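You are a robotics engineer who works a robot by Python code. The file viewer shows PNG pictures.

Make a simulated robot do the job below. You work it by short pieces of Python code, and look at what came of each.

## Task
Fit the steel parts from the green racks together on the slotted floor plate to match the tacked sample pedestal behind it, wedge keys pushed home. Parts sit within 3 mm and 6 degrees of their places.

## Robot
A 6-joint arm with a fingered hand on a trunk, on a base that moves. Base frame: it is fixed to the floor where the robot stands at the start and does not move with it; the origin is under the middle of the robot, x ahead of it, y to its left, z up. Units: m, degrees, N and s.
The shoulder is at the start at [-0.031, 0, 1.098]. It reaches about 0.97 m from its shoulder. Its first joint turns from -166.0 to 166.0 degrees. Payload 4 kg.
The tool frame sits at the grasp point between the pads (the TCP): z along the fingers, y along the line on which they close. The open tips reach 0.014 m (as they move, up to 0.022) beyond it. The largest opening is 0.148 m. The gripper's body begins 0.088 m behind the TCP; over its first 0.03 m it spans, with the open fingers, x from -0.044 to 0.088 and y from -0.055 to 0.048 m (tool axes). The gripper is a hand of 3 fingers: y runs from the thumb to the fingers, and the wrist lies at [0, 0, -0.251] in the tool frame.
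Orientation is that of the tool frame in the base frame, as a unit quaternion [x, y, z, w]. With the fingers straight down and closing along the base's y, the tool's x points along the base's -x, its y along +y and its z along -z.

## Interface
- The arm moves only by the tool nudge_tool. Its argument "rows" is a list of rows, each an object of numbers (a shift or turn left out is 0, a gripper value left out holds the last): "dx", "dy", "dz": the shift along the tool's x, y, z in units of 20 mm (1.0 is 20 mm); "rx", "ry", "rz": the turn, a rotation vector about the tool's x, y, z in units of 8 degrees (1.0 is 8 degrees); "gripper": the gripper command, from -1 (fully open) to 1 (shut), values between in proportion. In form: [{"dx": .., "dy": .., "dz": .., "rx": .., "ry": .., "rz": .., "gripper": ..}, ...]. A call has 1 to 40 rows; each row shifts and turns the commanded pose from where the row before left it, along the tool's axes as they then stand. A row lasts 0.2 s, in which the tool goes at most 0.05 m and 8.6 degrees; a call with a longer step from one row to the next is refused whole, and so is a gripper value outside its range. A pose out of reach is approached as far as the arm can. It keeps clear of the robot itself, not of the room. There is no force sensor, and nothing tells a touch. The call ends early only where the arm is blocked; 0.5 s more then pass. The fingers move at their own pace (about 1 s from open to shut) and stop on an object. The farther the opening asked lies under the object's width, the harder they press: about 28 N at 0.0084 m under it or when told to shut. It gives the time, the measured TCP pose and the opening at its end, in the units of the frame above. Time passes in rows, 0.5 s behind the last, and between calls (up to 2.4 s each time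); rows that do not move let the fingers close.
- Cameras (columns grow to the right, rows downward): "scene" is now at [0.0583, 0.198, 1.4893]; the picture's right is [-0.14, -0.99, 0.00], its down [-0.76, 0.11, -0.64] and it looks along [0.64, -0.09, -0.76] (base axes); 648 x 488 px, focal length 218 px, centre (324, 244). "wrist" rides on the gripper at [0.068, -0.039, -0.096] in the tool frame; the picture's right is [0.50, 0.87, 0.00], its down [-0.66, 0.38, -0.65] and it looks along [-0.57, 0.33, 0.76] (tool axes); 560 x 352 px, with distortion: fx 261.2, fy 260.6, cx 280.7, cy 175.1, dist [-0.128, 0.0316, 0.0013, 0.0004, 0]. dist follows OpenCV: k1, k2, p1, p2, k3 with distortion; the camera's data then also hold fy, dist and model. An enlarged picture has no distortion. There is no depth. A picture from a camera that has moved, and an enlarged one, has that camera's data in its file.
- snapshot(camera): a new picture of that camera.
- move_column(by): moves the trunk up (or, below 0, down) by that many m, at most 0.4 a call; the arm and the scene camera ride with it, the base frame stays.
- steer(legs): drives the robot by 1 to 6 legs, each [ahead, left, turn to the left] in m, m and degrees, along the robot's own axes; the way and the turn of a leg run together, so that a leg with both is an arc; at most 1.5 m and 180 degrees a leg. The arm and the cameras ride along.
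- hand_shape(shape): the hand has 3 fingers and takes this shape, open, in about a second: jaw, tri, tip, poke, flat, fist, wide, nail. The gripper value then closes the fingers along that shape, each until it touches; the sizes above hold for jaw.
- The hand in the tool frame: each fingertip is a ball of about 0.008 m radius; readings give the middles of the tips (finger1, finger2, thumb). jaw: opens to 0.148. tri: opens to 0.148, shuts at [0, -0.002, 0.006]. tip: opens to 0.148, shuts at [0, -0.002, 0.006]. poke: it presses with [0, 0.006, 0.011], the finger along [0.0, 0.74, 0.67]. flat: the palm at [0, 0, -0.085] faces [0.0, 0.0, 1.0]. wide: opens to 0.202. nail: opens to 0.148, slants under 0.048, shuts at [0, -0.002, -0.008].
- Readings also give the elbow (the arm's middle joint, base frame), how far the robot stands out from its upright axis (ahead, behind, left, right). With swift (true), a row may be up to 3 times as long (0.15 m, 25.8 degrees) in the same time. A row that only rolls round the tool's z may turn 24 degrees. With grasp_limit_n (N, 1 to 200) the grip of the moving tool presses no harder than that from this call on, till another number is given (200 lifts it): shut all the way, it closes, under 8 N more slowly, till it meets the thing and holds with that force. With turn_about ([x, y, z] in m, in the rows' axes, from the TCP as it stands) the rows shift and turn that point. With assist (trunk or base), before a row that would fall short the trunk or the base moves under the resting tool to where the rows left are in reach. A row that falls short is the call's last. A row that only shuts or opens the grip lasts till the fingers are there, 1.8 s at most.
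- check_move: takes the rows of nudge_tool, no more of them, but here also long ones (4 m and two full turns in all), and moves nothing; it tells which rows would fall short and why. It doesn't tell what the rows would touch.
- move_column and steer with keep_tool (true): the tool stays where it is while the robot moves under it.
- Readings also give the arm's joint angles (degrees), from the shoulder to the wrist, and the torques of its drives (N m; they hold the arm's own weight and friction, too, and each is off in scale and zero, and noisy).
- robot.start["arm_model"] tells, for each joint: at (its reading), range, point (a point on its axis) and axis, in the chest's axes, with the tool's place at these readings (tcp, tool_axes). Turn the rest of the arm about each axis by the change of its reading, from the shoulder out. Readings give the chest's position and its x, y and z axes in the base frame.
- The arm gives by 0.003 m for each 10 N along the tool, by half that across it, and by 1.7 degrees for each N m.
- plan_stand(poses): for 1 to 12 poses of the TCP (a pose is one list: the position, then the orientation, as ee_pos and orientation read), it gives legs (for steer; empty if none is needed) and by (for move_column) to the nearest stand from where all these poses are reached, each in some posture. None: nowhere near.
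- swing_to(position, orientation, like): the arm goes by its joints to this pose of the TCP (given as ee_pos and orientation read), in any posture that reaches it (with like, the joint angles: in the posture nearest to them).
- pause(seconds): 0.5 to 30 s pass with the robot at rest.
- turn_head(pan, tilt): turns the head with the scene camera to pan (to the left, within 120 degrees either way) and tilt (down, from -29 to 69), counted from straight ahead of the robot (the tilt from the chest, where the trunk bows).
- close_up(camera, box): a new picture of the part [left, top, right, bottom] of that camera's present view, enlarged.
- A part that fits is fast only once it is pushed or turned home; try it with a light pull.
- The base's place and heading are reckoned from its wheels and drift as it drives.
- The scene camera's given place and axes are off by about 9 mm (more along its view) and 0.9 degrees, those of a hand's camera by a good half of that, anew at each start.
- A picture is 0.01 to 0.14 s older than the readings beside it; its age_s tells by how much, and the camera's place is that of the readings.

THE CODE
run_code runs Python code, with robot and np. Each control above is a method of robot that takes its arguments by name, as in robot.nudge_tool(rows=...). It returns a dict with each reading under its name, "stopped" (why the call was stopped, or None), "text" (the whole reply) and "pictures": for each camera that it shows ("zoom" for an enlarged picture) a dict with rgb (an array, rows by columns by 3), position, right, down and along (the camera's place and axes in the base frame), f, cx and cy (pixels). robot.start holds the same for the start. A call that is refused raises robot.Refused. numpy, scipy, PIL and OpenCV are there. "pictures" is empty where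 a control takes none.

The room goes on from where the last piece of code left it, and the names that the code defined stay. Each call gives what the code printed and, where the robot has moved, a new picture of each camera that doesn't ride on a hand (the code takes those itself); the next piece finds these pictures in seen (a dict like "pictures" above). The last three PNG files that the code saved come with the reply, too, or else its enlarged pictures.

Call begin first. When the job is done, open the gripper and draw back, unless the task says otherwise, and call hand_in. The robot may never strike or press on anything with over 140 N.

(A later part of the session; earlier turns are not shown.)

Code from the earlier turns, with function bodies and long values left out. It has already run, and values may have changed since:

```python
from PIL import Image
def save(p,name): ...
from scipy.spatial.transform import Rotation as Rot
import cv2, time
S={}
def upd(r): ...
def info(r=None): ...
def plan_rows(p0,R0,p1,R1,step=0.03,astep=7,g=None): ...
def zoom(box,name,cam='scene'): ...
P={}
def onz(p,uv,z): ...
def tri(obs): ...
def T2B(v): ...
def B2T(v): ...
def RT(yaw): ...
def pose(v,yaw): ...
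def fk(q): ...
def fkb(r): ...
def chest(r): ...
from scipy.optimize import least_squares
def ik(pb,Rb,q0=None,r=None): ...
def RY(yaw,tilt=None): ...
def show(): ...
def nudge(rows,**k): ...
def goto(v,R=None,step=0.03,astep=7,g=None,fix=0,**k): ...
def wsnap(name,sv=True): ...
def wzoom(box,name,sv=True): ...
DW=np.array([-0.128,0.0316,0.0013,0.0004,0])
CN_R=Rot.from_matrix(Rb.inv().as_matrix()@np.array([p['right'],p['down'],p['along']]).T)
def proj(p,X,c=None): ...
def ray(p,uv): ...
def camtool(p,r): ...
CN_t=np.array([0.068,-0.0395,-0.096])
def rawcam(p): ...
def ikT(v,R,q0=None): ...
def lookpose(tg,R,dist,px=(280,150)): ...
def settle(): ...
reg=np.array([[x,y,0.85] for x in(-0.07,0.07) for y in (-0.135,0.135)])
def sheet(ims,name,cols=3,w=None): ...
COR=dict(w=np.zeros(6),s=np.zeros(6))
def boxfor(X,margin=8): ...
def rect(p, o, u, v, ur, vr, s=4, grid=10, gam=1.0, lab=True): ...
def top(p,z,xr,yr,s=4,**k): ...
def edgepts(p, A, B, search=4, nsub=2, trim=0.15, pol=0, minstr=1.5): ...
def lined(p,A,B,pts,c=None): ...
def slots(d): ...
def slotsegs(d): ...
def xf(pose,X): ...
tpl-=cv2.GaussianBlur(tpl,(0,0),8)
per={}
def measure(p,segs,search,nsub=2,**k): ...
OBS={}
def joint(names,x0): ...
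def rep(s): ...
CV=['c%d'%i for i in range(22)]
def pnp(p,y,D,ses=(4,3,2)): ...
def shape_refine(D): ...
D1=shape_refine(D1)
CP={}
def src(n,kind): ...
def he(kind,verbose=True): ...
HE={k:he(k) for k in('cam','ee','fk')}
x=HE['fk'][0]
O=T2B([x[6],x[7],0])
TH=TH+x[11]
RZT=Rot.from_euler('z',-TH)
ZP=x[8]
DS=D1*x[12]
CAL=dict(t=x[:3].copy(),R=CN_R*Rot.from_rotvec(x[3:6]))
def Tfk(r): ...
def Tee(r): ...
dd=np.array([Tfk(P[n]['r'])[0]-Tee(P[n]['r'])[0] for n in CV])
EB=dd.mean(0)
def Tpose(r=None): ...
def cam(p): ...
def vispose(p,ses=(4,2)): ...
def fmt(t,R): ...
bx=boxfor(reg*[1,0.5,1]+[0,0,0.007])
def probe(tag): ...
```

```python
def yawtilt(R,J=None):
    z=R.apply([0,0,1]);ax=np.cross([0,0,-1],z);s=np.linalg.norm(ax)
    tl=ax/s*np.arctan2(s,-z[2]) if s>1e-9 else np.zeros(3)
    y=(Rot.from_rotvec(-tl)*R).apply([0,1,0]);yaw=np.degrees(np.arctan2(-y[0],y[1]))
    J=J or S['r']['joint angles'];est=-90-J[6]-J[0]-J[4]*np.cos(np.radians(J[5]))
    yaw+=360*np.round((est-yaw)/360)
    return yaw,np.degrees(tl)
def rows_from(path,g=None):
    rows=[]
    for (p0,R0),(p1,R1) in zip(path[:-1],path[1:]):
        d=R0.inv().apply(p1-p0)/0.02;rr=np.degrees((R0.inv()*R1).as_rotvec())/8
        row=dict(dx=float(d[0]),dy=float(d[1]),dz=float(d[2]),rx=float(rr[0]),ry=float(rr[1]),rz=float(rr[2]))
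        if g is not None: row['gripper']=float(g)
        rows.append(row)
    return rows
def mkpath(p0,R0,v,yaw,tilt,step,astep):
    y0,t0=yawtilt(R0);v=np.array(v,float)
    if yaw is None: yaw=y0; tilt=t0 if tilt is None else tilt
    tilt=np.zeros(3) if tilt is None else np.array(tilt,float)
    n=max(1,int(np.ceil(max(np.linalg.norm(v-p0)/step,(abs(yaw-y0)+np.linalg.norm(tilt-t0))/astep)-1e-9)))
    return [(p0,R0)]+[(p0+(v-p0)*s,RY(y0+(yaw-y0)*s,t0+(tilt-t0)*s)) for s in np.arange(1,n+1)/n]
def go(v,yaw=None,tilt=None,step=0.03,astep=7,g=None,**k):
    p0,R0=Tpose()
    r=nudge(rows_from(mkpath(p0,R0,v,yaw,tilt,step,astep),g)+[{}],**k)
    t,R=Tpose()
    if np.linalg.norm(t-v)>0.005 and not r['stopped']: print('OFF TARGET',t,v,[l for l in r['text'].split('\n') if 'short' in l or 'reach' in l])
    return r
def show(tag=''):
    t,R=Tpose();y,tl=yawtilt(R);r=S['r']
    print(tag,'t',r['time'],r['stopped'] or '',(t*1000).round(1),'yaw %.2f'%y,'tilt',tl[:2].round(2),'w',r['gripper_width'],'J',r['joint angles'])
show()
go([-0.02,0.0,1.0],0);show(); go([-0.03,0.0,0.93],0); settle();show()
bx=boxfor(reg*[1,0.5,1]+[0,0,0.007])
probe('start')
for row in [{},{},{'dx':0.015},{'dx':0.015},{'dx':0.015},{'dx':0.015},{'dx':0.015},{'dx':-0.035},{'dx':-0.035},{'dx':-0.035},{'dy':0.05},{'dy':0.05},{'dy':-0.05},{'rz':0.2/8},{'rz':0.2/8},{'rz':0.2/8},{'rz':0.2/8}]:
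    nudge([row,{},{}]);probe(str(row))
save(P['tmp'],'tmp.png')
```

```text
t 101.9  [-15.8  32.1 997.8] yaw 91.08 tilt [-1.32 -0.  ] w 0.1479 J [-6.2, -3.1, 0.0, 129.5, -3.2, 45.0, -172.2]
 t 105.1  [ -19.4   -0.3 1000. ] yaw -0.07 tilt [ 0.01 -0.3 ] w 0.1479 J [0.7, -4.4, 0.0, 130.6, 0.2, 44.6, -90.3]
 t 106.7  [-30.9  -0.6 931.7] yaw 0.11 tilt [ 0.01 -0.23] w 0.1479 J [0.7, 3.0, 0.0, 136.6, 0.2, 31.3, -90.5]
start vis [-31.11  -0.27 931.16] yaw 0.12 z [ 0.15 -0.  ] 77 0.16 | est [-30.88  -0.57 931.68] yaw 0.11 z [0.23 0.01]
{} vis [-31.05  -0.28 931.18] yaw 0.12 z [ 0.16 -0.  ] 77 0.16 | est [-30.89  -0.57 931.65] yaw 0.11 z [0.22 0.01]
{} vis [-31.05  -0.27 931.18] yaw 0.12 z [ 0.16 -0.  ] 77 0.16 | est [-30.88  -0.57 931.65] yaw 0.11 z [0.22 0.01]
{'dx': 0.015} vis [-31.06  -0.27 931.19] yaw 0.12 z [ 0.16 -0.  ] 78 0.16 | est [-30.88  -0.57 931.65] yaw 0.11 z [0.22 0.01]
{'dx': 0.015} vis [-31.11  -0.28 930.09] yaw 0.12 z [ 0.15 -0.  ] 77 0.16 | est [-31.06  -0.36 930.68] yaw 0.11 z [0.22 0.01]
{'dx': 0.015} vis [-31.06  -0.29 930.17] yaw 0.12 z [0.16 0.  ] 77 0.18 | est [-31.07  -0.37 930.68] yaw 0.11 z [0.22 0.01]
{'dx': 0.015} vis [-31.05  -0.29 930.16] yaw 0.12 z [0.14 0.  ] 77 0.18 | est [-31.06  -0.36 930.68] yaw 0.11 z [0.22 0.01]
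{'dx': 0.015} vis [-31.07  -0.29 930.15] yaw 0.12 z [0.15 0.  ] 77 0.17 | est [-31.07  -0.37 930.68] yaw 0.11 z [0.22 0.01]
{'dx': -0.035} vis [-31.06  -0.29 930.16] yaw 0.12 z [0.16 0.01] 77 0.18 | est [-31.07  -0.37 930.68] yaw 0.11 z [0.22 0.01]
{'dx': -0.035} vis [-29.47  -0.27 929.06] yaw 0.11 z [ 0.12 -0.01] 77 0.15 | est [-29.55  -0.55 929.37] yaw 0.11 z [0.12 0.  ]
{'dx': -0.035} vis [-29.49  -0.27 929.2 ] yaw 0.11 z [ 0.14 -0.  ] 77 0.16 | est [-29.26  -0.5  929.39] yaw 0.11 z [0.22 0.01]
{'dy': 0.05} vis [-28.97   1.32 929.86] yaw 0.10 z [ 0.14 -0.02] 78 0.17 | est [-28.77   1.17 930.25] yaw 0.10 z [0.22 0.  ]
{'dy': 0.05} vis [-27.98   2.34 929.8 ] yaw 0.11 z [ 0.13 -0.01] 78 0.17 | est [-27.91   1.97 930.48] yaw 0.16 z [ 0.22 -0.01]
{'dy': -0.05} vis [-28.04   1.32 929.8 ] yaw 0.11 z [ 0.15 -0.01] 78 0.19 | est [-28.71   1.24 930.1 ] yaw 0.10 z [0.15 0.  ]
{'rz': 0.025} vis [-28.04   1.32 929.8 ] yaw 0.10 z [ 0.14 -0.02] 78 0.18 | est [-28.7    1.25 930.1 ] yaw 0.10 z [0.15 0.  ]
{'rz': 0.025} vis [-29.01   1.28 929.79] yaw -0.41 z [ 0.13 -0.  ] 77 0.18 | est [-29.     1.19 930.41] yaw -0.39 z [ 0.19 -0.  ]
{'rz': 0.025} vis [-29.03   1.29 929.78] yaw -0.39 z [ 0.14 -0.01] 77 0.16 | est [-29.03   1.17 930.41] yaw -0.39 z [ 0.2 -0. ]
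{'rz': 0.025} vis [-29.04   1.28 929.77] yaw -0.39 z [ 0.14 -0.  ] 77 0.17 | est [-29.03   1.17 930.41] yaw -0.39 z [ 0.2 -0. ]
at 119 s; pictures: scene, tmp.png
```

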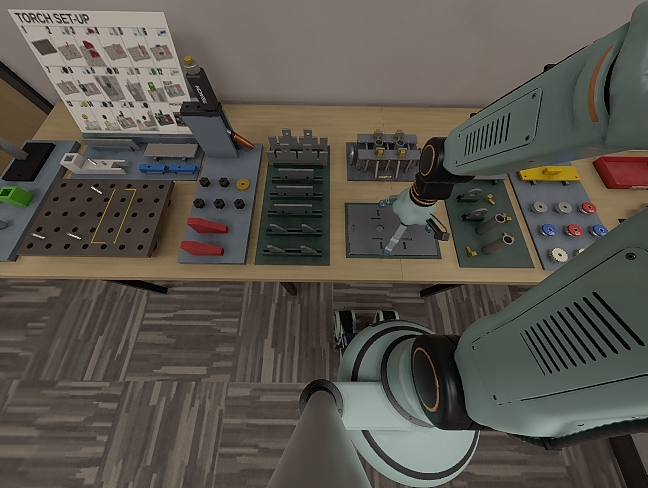

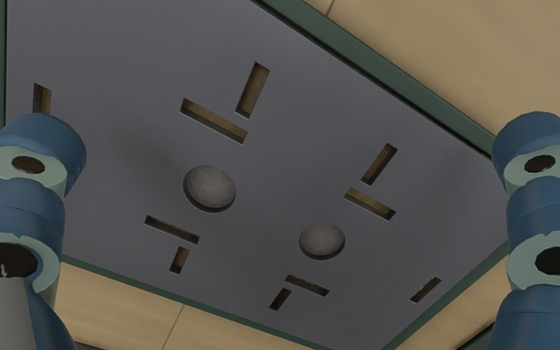

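```python
LOG=[]
def probe(tag):
    p=wzoom(bx,'tmp',False);t,R,n,e=vispose(p);LOG.append((tag,t,R,S['r']));print(tag,'vis',fmt(t,R),'| ee',(Tee(S['r'])[0]*1000).round(1),S['r']['joint angles'],S['r']['chest position'])
probe('s')
for i in range(6):
    nudge([{'dy':0.25},{},{'dy':-0.25+0.015},{},{}]);probe('ob y+.3')
for i in range(6):
    nudge([{'dy':-0.125},{},{}]);probe('y-2.5')
for i in range(4):
    nudge([{'dz':0.25},{},{}]);probe('z5')
```

```text
s vis [-29.04   1.28 929.77] yaw -0.39 z [ 0.15 -0.  ] | ee [-30.1   1.4 930.3] [0.4, 3.4, 0.0, 136.3, 0.1, 31.2, -89.6] [0.1672, 0.1797, 1.1029]
ob y+.3 vis [-29.13   1.5  930.86] yaw -0.42 z [0.16 0.01] | ee [-29.6   0.4 930.2] [0.3, 3.3, 0.0, 136.3, 0.1, 31.4, -89.6] [0.1672, 0.1797, 1.1029]
ob y+.3 vis [-29.2    2.03 930.86] yaw -0.42 z [0.14 0.01] | ee [-29.7   0.9 930.2] [0.2, 3.2, 0.0, 136.3, 0.1, 31.4, -89.4] [0.1672, 0.1797, 1.1029]
ob y+.3 vis [-29.27   2.7  930.17] yaw -0.40 z [0.12 0.01] | ee [-29.3   3.4 929.8] [0.1, 3.3, 0.0, 136.4, 0.1, 31.3, -89.3] [0.1672, 0.1797, 1.1029]
ob y+.3 vis [-29.32   2.78 930.25] yaw -0.41 z [0.13 0.02] | ee [-29.3   3.6 929.9] [0.1, 3.3, 0.0, 136.4, 0.1, 31.3, -89.3] [0.1672, 0.1797, 1.1029]
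ob y+.3 vis [-28.4    3.   930.21] yaw -0.41 z [0.15 0.  ] | ee [-28.8   3.4 929.9] [0.1, 3.4, 0.0, 136.2, 0.0, 31.3, -89.2] [0.1672, 0.1797, 1.1029]
ob y+.3 vis [-28.46   3.2  930.21] yaw -0.41 z [ 0.14 -0.  ] | ee [-28.9   3.6 929.9] [0.0, 3.4, 0.0, 136.2, 0.0, 31.3, -89.2] [0.1672, 0.1797, 1.1029]
y-2.5 vis [-28.46   0.67 930.18] yaw -0.41 z [ 0.15 -0.01] | ee [-29.    0.1 930.1] [0.5, 3.4, 0.0, 136.2, 0.2, 31.3, -89.8] [0.1672, 0.1797, 1.1029]
y-2.5 vis [-28.41  -1.88 930.74] yaw -0.37 z [0.15 0.01] | ee [-28.5  -0.3 930.5] [1.0, 3.3, 0.0, 136.2, 0.3, 31.4, -90.4] [0.1673, 0.1796, 1.1029]
y-2.5 vis [-28.53  -4.56 930.76] yaw -0.41 z [0.16 0.  ] | ee [-29.1  -5.3 930.1] [1.5, 3.4, 0.0, 136.2, 0.5, 31.4, -91.0] [0.1672, 0.1797, 1.1029]
y-2.5 vis [-29.23  -7.33 930.76] yaw -0.42 z [ 0.16 -0.  ] | ee [-28.9  -7.  930.1] [2.0, 3.3, 0.0, 136.3, 0.6, 31.4, -91.6] [0.1672, 0.1797, 1.1029]
y-2.5 vis [-29.15  -9.35 930.72] yaw -0.39 z [ 0.15 -0.01] | ee [-28.   -9.5 929.7] [2.3, 3.3, 0.0, 136.3, 0.7, 31.4, -92.1] [0.1672, 0.1797, 1.1029]
y-2.5 vis [-29.15 -11.93 930.74] yaw -0.40 z [ 0.13 -0.01] | ee [-28.9 -11.9 930.7] [2.8, 3.3, 0.0, 136.3, 0.9, 31.4, -92.7] [0.1672, 0.1797, 1.1029]
z5 vis [-29.11 -11.95 925.66] yaw -0.40 z [ 0.16 -0.01] | ee [-28.3 -12.5 926. ] [2.8, 4.1, 0.0, 136.5, 0.9, 30.4, -92.7] [0.1671, 0.1797, 1.1029]
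z5 vis [-29.19 -11.95 919.84] yaw -0.91 z [0.07 0.02] | ee [-28.3 -11.2 919.6] [2.8, 4.9, 0.0, 136.7, 0.9, 29.4, -92.2] [0.1673, 0.1797, 1.1029]
z5 vis [-29.3  -11.86 914.95] yaw -0.90 z [ 0.09 -0.07] | ee [-29.2 -12.1 914.6] [2.8, 5.7, 0.0, 136.9, 0.9, 28.4, -92.2] [0.1671, 0.1797, 1.1029]
z5 vis [-29.36 -11.83 909.25] yaw -0.87 z [-0.06 -0.2 ] | ee [-30.1 -11.7 907.8] [2.8, 6.6, 0.0, 137.1, 1.0, 27.3, -92.2] [0.1672, 0.1797, 1.1029]
at 133 s; pictures: scene, 251_zoom.png, 253_zoom.png, 255_zoom.png
```

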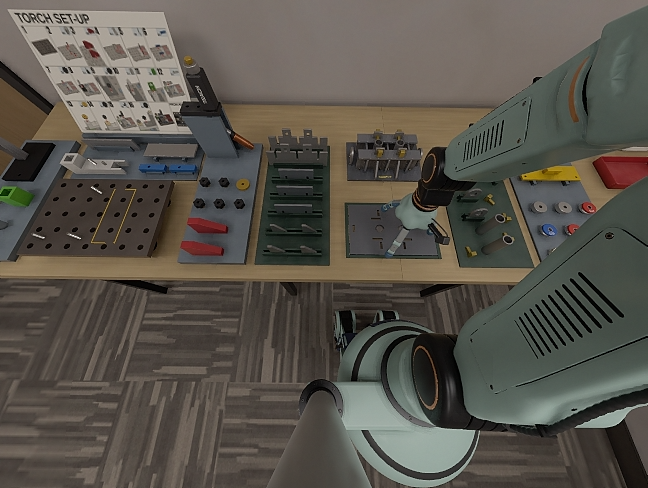

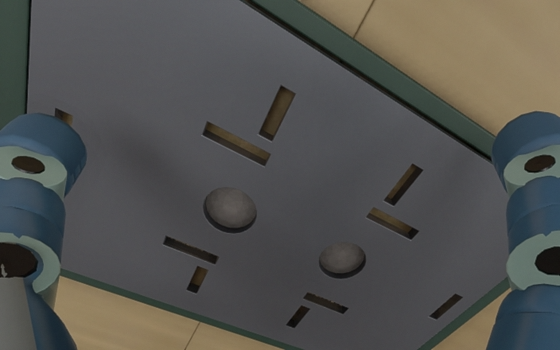

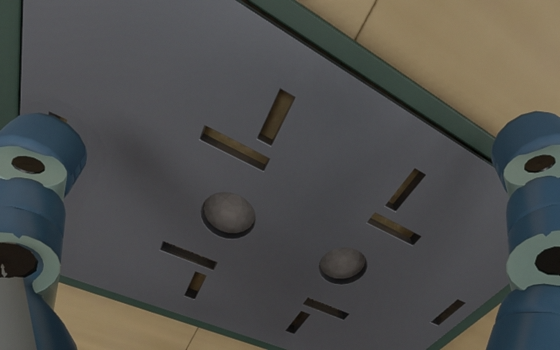

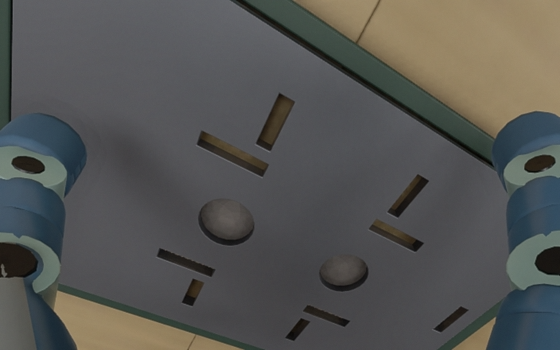

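```python
def wbig(X,name,F=900,margin=4,sv=True):
    # tiled zoom covering points X, composed into one pinhole picture
    t,R=Tpose();c=(t+R.apply(CAL['t']),(R*CAL['R']).as_matrix())
    pp=dict(cam=c,f=261.2,fy=260.6,cx=280.7,cy=175.1,dist=DW)
    uv=proj(pp,X);lo=np.maximum(uv.min(0)-margin,0);hi=np.minimum(uv.max(0)+margin,[560,352])
    w=560*261/F;h=w/1.6
    nx=int(np.ceil(max(1,(hi[0]-lo[0])/w)-1e-6));ny=int(np.ceil(max(1,(hi[1]-lo[1])/h)-1e-6))
    xs=np.linspace(lo[0]+w/2,hi[0]-w/2,nx) if nx>1 else [(lo[0]+hi[0])/2]
    ys=np.linspace(lo[1]+h/2,hi[1]-h/2,ny) if ny>1 else [(lo[1]+hi[1])/2]
    tiles=[]
    for y in ys:
        for x in xs:
            x=np.clip(x,w/2,560-w/2);y=np.clip(y,h/2,352-h/2)
            tiles.append(wzoom([x-w/2,y-h/2,x+w/2,y+h/2],'tmp',False))
    ex=np.array([[-q['cx']/q['f'],-q['cy']/q['f'],(q['rgb'].shape[1]-1-q['cx'])/q['f'],(q['rgb'].shape[0]-1-q['cy'])/q['f']] for q in tiles])
    x0,y0=ex[:,:2].min(0);x1,y1=ex[:,2:].max(0)
    F=max(q['f'] for q in tiles)
    W=int((x1-x0)*F)+1;H=int((y1-y0)*F)+1;acc=np.zeros((H,W,3),np.float32);wt=np.zeros((H,W),np.float32)+1e-6
    for q in tiles:
        s=F/q['f'];M=np.array([[s,0,-q['cx']*s-x0*F],[0,s,-q['cy']*s-y0*F]])
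        hh,ww=q['rgb'].shape[:2];m=np.minimum.outer(np.minimum(np.arange(hh),np.arange(hh)[::-1]),np.minimum(np.arange(ww),np.arange(ww)[::-1])).astype(np.float32).clip(0,20)+0.01
        m=cv2.warpAffine(m,M,(W,H));acc+=cv2.warpAffine(q['rgb'],M,(W,H),flags=cv2.INTER_CUBIC,borderMode=cv2.BORDER_REPLICATE)*m[...,None];wt+=m
    p=dict(rgb=(acc/wt[...,None]).clip(0,255).astype(np.uint8),f=F,cx=-x0*F,cy=-y0*F,T=Tpose(),r=S['r']);P[name]=p
    if sv: saveg(p['rgb'],name+'.png')
    return p
def gam(im,g=0.7): return (255*(im/255.)**g).astype(np.uint8)
def saveg(im,name,g=0.7): Image.fromarray(gam(im,g)).save(name)
def box3(xr,yr,zr): return np.array([[x,y,z] for x in xr for y in yr for z in zr])
print([onz(P['a0'],uv,ZP) for uv in [(129,172),(297,236)]])
go([-0.03,0,1.03],0)
SB=box3((0.15,0.32),(-0.14,0.14),(0.85,0.95))
R=RY(-60);v=lookpose([0.235,0,0.89],R,0.29,(280,110));print(v)
go(v,-60);settle();show();wbig(SB,'s1',700)
R=RY(25,[0,-10,0]);v=lookpose([0.235,0,0.89],R,0.29,(280,110));print(v,ikT(v,R))
go(v,25,[0,-10,0]);settle();show();wbig(SB,'s2',700)
```

```text
[array([ 0.1797, -0.1272,  0.8574]), array([0.1844, 0.1293, 0.8574])]
[0.1918 0.0193 1.048 ]
 t 136.9  [ 191.9   20.6 1047.7] yaw -59.96 tilt [ 0.24 -0.04] w 0.1479 J [-1.6, 21.1, 0.0, 84.0, 0.0, 66.0, -28.0]
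[ 0.1849 -0.0413  1.0416] (array([   5.7,   14.5,    0. ,   96.4,    2.3,   50.3, -121.3]), 0.0)
 t 140.7  [ 185.2  -42.  1040.8] yaw 25.12 tilt [ -0.12 -10.01] w 0.1479 J [5.7, 14.6, 0.0, 96.4, 2.1, 50.2, -121.4]
at 141 s; pictures: scene, s1.png, s2.png
```

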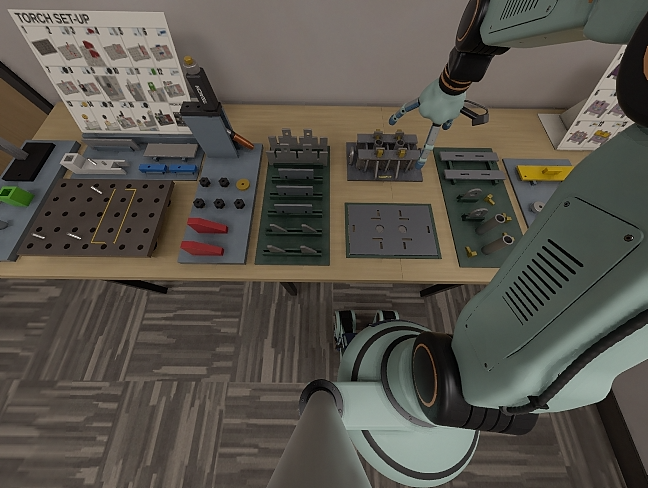

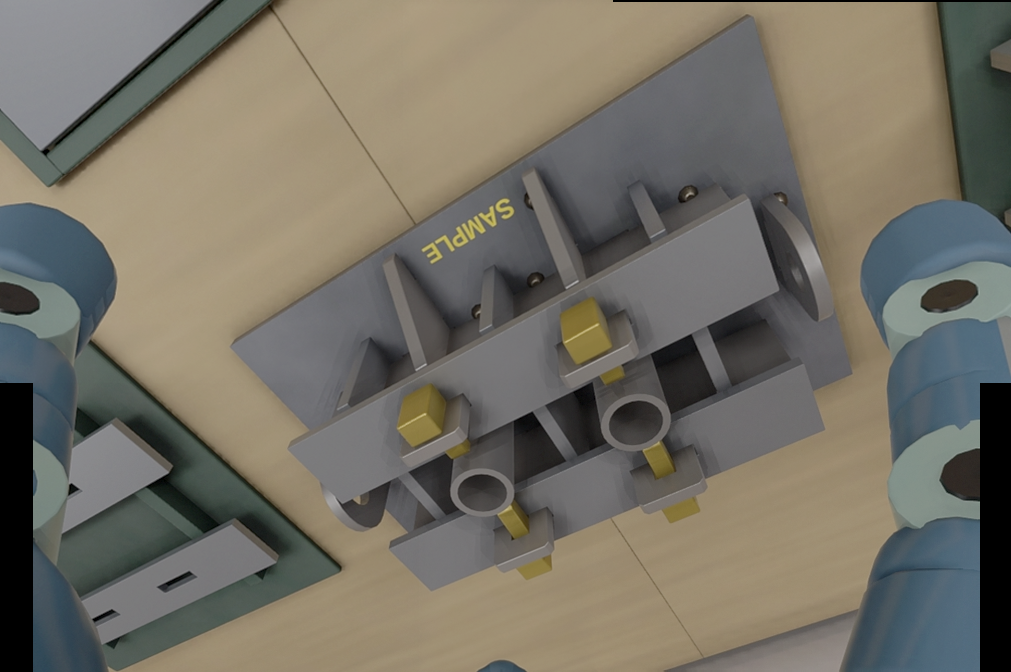

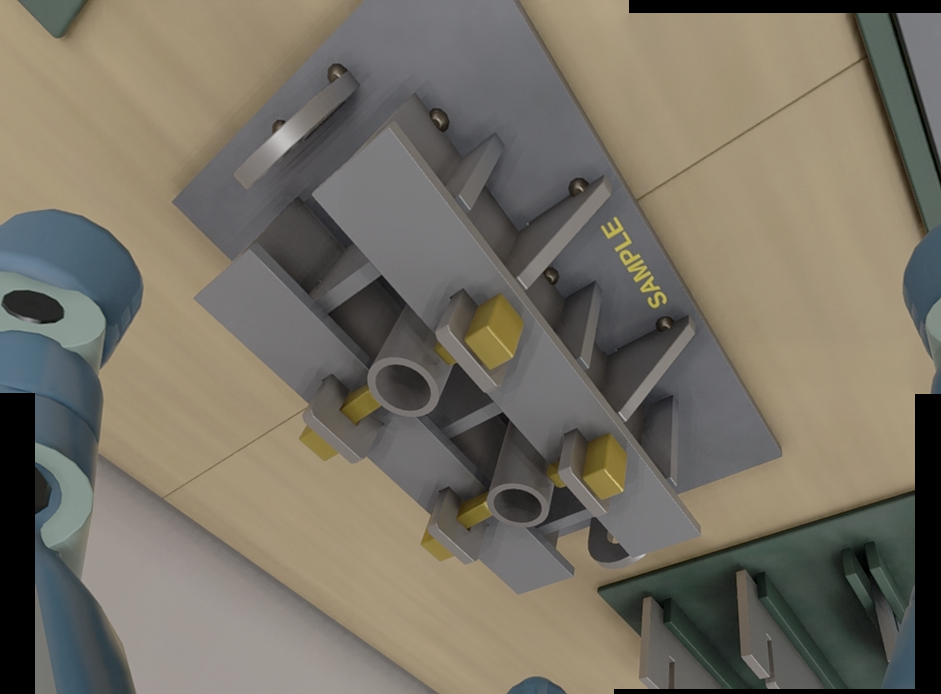

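```python
SB=box3((0.18,0.35),(-0.13,0.13),(0.85,0.95))
tl=[-22,0,0];R=RY(-120,tl);v=lookpose([0.265,0.03,0.91],R,0.25,(280,90));print(v,ikT(v,R))
go([0.25,0,1.06],-120);go(v,-120,tl);settle();show();wbig(SB,'s3',900)
go([0.28,0,1.08],-120)
R=RY(-200);v=lookpose([0.265,0,0.90],R,0.27,(280,110));print(v,ikT(v,R))
go(v,-200);settle();show();wbig(SB,'s4',700)
```

```text
[0.2601 0.0906 1.0255] (array([-16.9,  39.5,   0. ,  58.6, -23.8,  81.2,  52.6]), 0.0)
 t 147.5  [ 258.6   88.6 1025.6] yaw -119.87 tilt [-22.06  -0.22] w 0.1479 J [-16.8, 39.0, 0.0, 59.6, -24.0, 80.5, 52.7]
[0.3016 0.0114 1.0402] (array([ -0.4,  41.7,   0. ,  48.2,  -0. ,  81.1, 110.9]), 0.0)
 t 152.1  [ 302.4   10.6 1040.9] yaw -199.99 tilt [-0.2  -0.15] w 0.1479 J [-0.5, 41.8, 0.0, 48.0, -0.3, 81.2, 111.0]
at 152 s; pictures: scene, s3.png, s4.png
```

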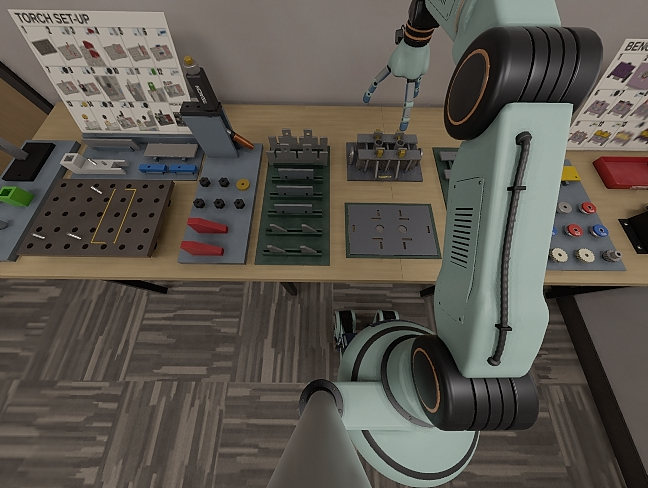

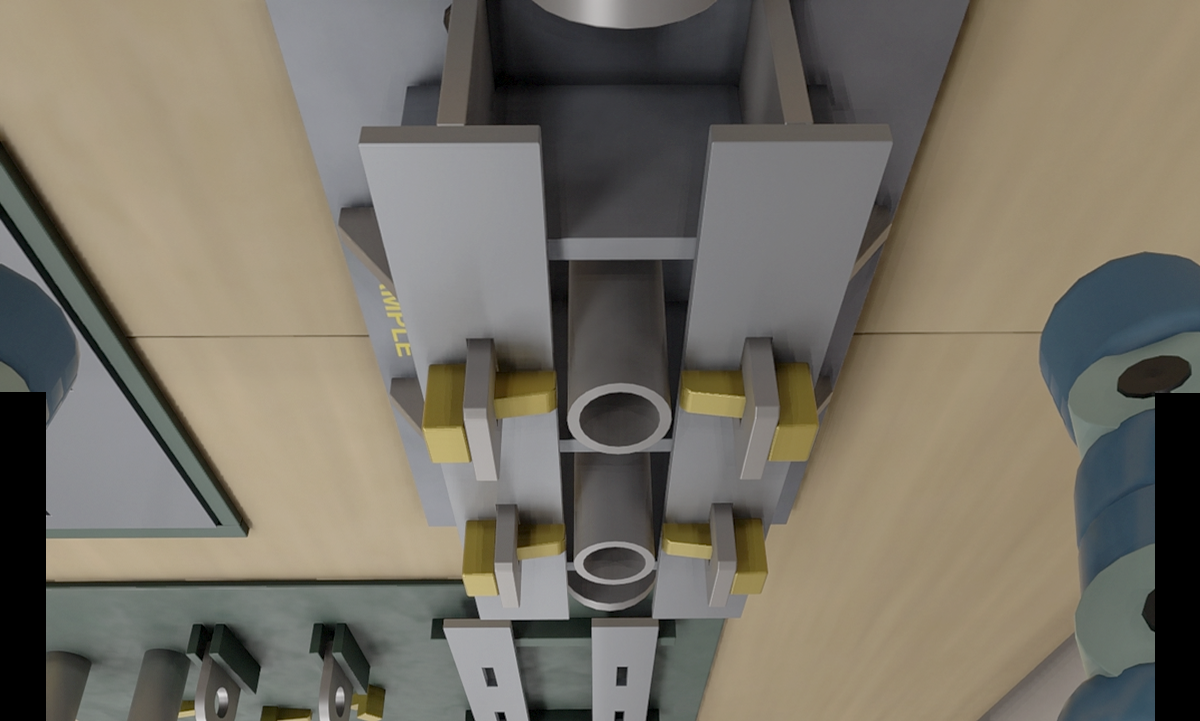

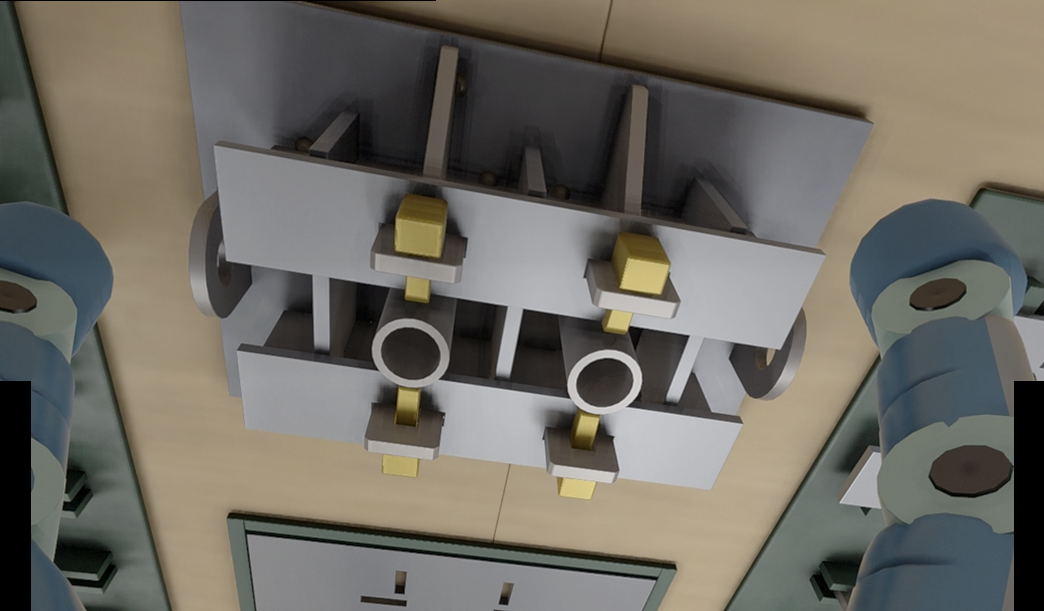

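```python
def szoom(box,name,sv=True):
    r=robot.close_up(camera='scene',box=[float(b) for b in box]);p=r['pictures']['zoom'];P[name]=p
    if sv: saveg(p['rgb'],name+'.png')
    return p
p=szoom([340,192,446,272],'sp',False)
COR['s']=np.zeros(6)
im=top(p,ZP,(-100,100),(-150,150),2,grid=0).astype(np.float32)[...,2]
im=np.log(im+10);im=np.clip(cv2.GaussianBlur(im,(0,0),8)-im,-.3,.3)
m=cv2.matchTemplate(im,tpl,cv2.TM_CCORR);k=np.unravel_index(m.argmax(),m.shape)
y=np.array([(20-k[0]/2)/1000,(20-k[1]/2)/1000,ZP,0,0,0]);print(y)
y,I,U,e=pnp(p,y,DS,(5,4,3,2));print(y,len(I),e)
o,R=cam(p);Rp=Rot.from_rotvec(y[3:]);SC=(Rp.inv().apply(o-y[:3])+[0,0,ZP],Rp.inv().as_matrix()@R)
o0,R0=rawcam(p);COR['s']=np.r_[R0.inv().apply(SC[0]-o0),(R0.inv()*Rot.from_matrix(SC[1])).as_rotvec()];print(COR['s'],SC[0])
szoom([160,40,340,175],'torch');szoom([240,120,345,200],'l1');szoom([240,190,345,270],'l2')
```

```text
[-0.008   0.007   0.8574  0.      0.      0.    ]
[-0.0049  0.0051  0.8513  0.0095  0.0099 -0.0025] 80 0.13332372520860167
[ 0.0001  0.0011 -0.0017  0.0098  0.008  -0.0058] [-0.2975  0.2111  1.4658]
at 152 s; pictures: torch.png, l1.png, l2.png
```

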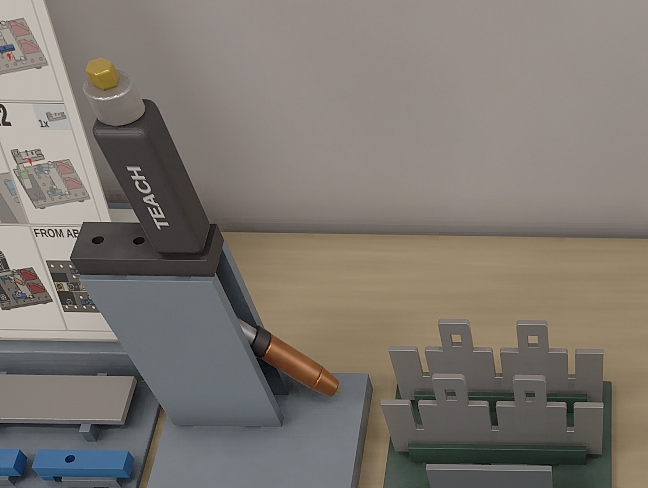

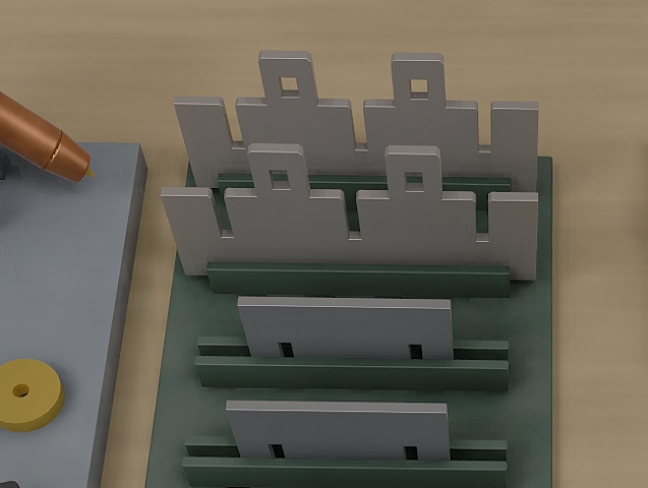

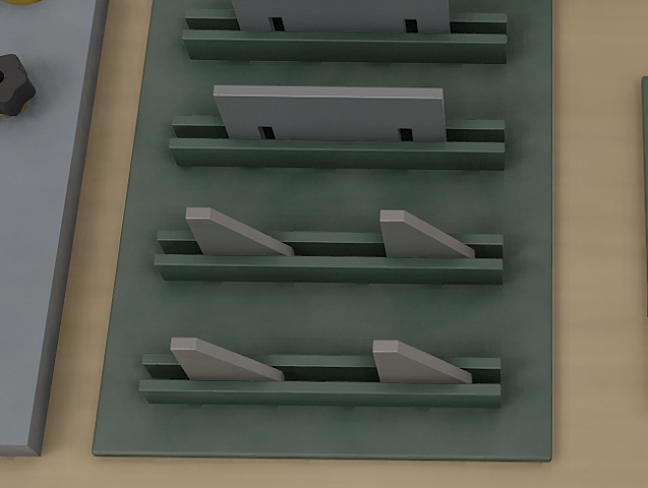

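```python
ZT=ZP-0.008
print('torch base',onz(P['torch'],(282,425),ZP+0.012),onz(P['torch'],(370,375),ZP+0.012),onz(P['torch'],(337,395),ZP+0.03))
print('web',onz(P['l1'],(185,275),ZP),onz(P['l1'],(536,280),ZP),onz(P['l1'],(536,195),ZP+0.06))
print('rack',onz(P['l2'],(93,455),ZT+.003),onz(P['l2'],(551,460),ZT+.003),onz(P['l1'],(551,157),ZT+.003))
go([0.2,0.1,1.06],-30)
go([0.17,0.28,1.02],-30);settle();show();wbig(box3((0.2,0.33),(0.2,0.42),(0.85,0.96)),'L1',800)
go([0.0,0.28,0.99],-30);settle();show();wbig(box3((0.03,0.2),(0.22,0.40),(0.85,0.92)),'L2',700)
```

```text
torch base [0.2613 0.5101 0.8694] [0.3268 0.4324 0.8694] [0.2821 0.4543 0.8874]
web [0.2419 0.4013 0.8574] [0.242  0.1992 0.8574] [0.2461 0.2007 0.9174]
rack [-0.1194  0.4092  0.8524] [-0.119   0.1903  0.8524] [0.3406 0.1905 0.8524]
 t 159.9  [ 170.5  280.9 1020.6] yaw -30.20 tilt [ 0.13 -0.01] w 0.1479 J [-28.9, 31.0, 0.0, 73.3, -4.5, 67.9, -29.0]
 t 162.2  [  0.5 281.1 989.3] yaw -30.19 tilt [ 0.19 -0.02] w 0.1479 J [-39.5, 13.7, 0.0, 109.8, -7.2, 49.7, -15.5]
at 162 s; pictures: scene, L1.png, L2.png
```

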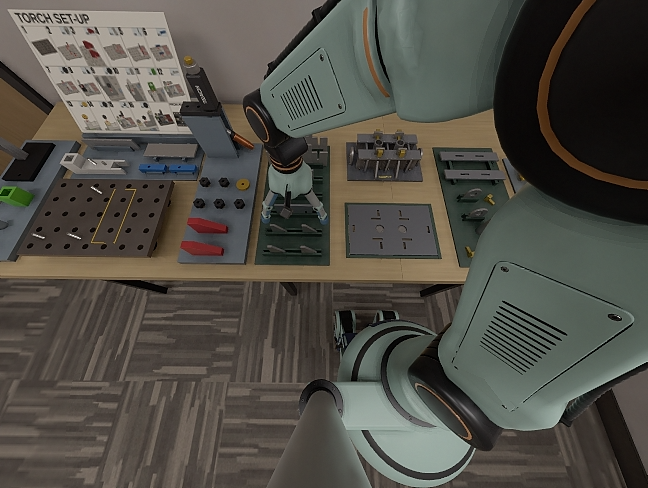

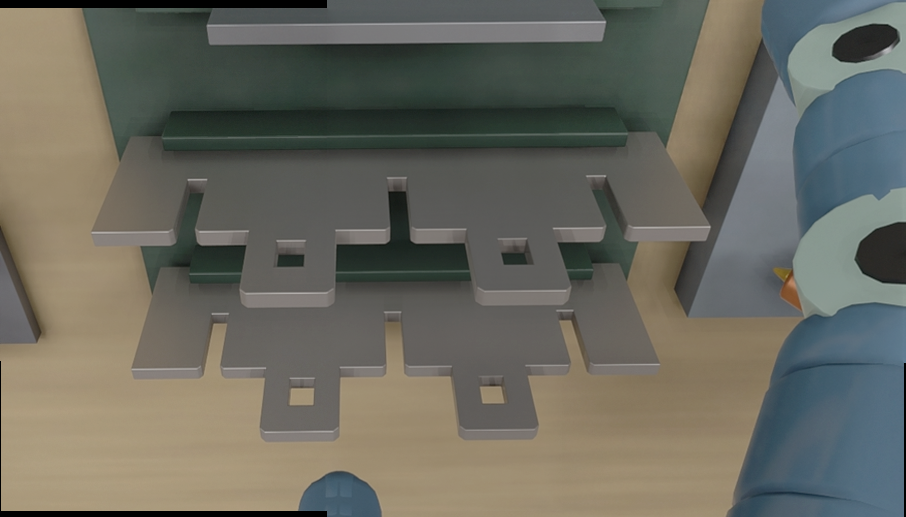

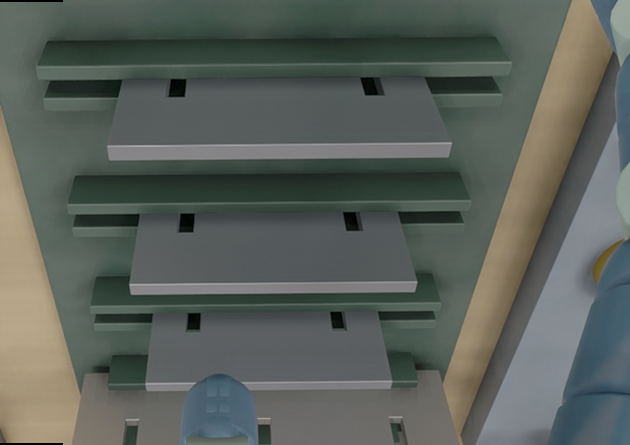

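```python
go([-0.09,0.28,0.97],-30);settle();show();wbig(box3((-0.10,0.0),(0.22,0.39),(0.85,0.90)),'L3',700)
go([-0.05,0.33,0.98],-120);settle();show();wbig(box3((-0.10,0.0),(0.22,0.39),(0.85,0.90)),'L4',700)
go([0.11,0.33,1.0],-120);settle();show();wbig(box3((0.03,0.2),(0.24,0.37),(0.85,0.92)),'L5',700)
```

```text
t 163.9  [-90.2 278.1 968.6] yaw -29.70 tilt [ 0.1  -0.26] w 0.1479 J [-47.9, 7.9, 0.0, 124.4, -10.0, 41.9, -4.8]
 t 167.4  [-50.4 329.7 980.4] yaw -120.03 tilt [-0.39 -0.  ] w 0.1479 J [-48.8, 15.1, 0.0, 110.9, -9.2, 48.8, 85.1]
 t 169.5  [ 110.3  329.  1000.4] yaw -120.03 tilt [0.15 0.22] w 0.1479 J [-36.1, 28.6, 0.0, 82.1, -5.6, 62.3, 68.9]
at 170 s; pictures: scene, L3.png, L4.png, L5.png
```

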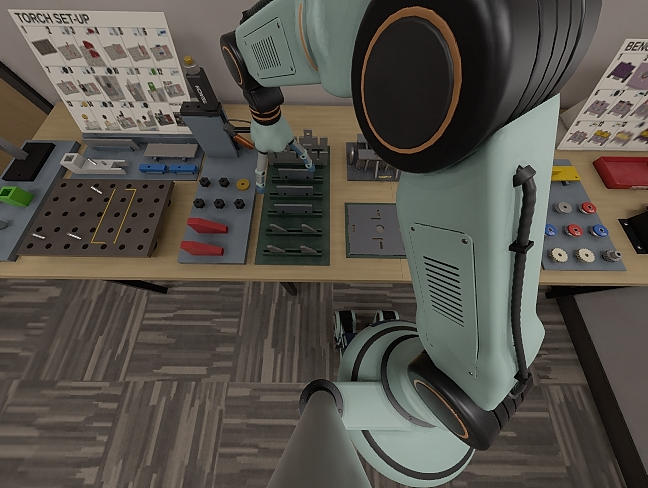

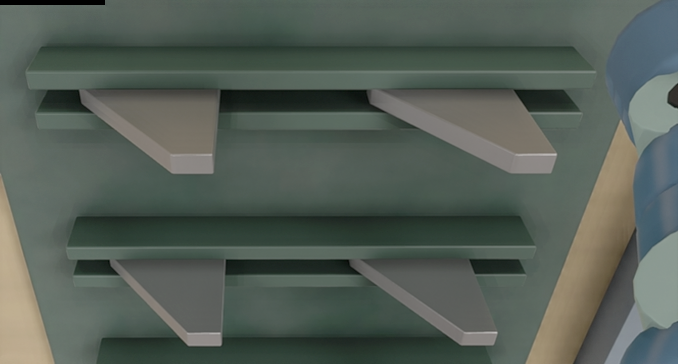

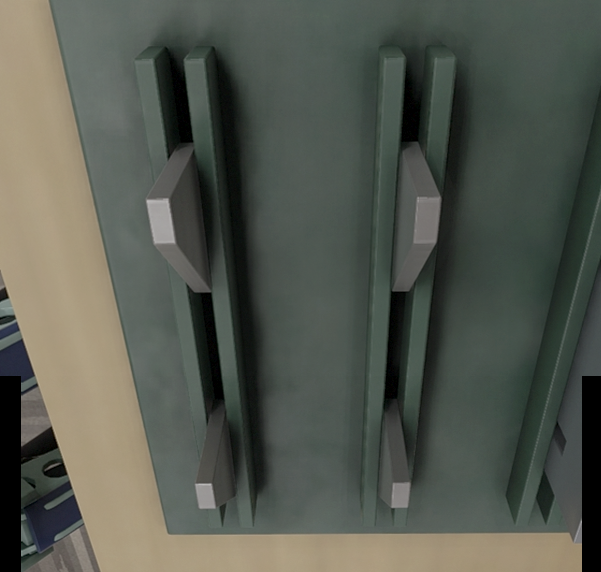

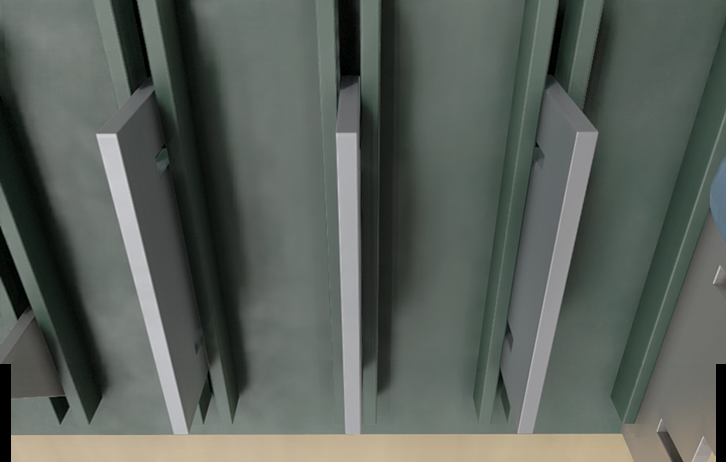

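```python
go([0.11,0.28,1.03],-120);
print(ikT([0.26,0.26,1.03],RY(-160)))
go([0.26,0.26,1.03],-160);settle();show();wbig(box3((0.23,0.32),(0.2,0.40),(0.85,0.96)),'L6',700)
go([0.2,0.0,1.06],-90)
go([0.21,-0.31,1.0],-30);settle();show();wbig(box3((0.2,0.33),(-0.41,-0.19),(0.85,0.88)),'R1',700)
go([0.25,-0.27,1.0],-120);settle();show();wbig(box3((0.2,0.33),(-0.41,-0.19),(0.85,0.88)),'R2',700)
```

```text
(array([-23.5,  45.3,   0. ,  44.4,  -3.5,  82.2,  94.2]), 0.0)
 t 172.8  [ 260.   259.7 1030.4] yaw -160.18 tilt [ 0.04 -0.35] w 0.1479 J [-23.5, 44.9, 0.0, 45.1, -3.7, 81.5, 94.4]
 t 178.7  [ 206.6 -311.5 1002.6] yaw -30.32 tilt [-0.31  0.19] w 0.1479 J [30.6, 40.6, 0.0, 58.9, 4.3, 72.9, -90.8]
 t 182.2  [ 251.5 -269.8  997.8] yaw -119.93 tilt [ 0.19 -0.23] w 0.1479 J [25.6, 45.1, 0.0, 50.4, 4.2, 76.4, 4.1]
at 182 s; pictures: scene, L6.png, R1.png, R2.png
```

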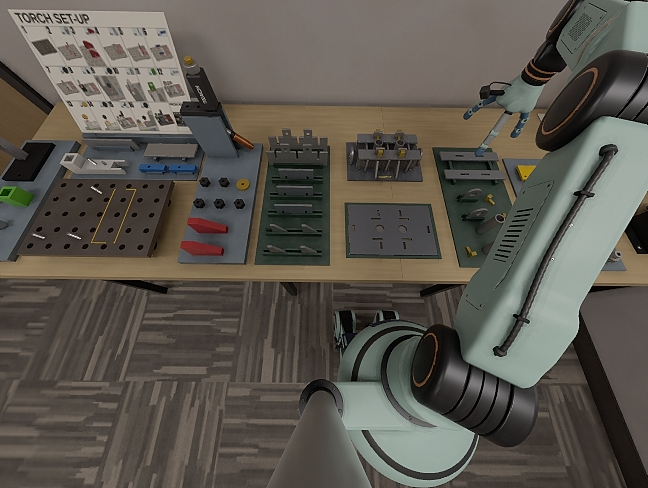

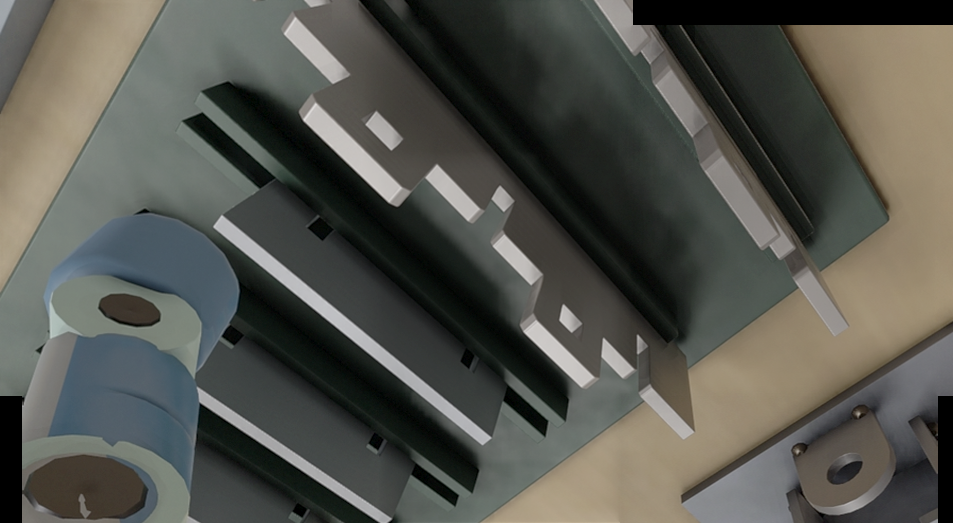

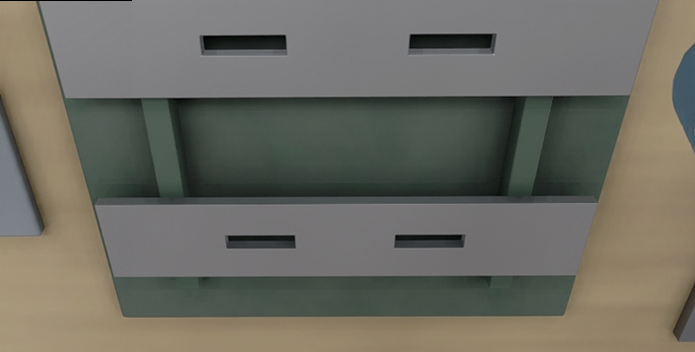

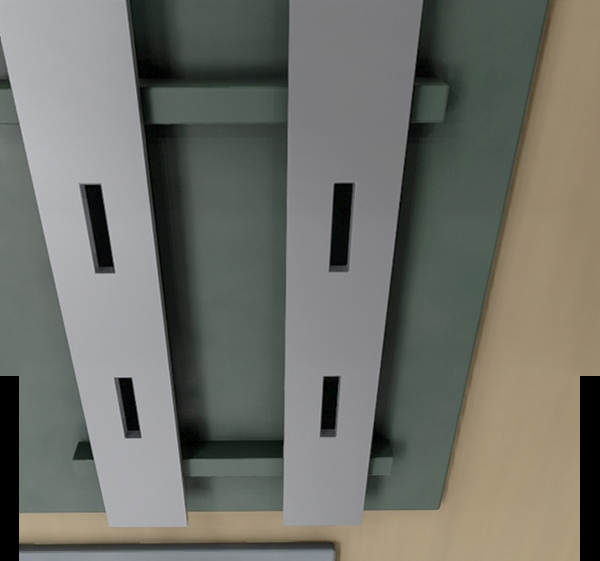

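```python
RB=box3((-0.09,0.17),(-0.39,-0.21),(0.85,0.92))
go([0.05,-0.27,1.04],-120);settle();show();wbig(RB,'R3',750)
go([-0.04,-0.30,1.04],-40);settle();show();wbig(RB,'R4',750)
go([0.11,-0.30,1.04],-200);settle();show();wbig(RB,'R5',750)
```

```text
t 184.7  [  50.  -269.7 1039.6] yaw -119.99 tilt [0.16 0.06] w 0.1479 J [36.4, 14.4, 0.0, 98.7, 6.2, 60.0, -8.7]
 t 187.9  [ -39.6 -301.7 1041.4] yaw -40.17 tilt [-0.12 -0.12] w 0.1479 J [47.1, 8.2, 0.0, 109.1, 7.8, 56.7, -100.4]
 t 193.4  [ 109.8 -297.5 1037.6] yaw -199.66 tilt [0.01 0.25] w 0.1479 J [34.9, 23.9, 0.0, 83.5, 5.4, 65.6, 73.3]
at 193 s; pictures: scene, R3.png, R4.png, R5.png
```

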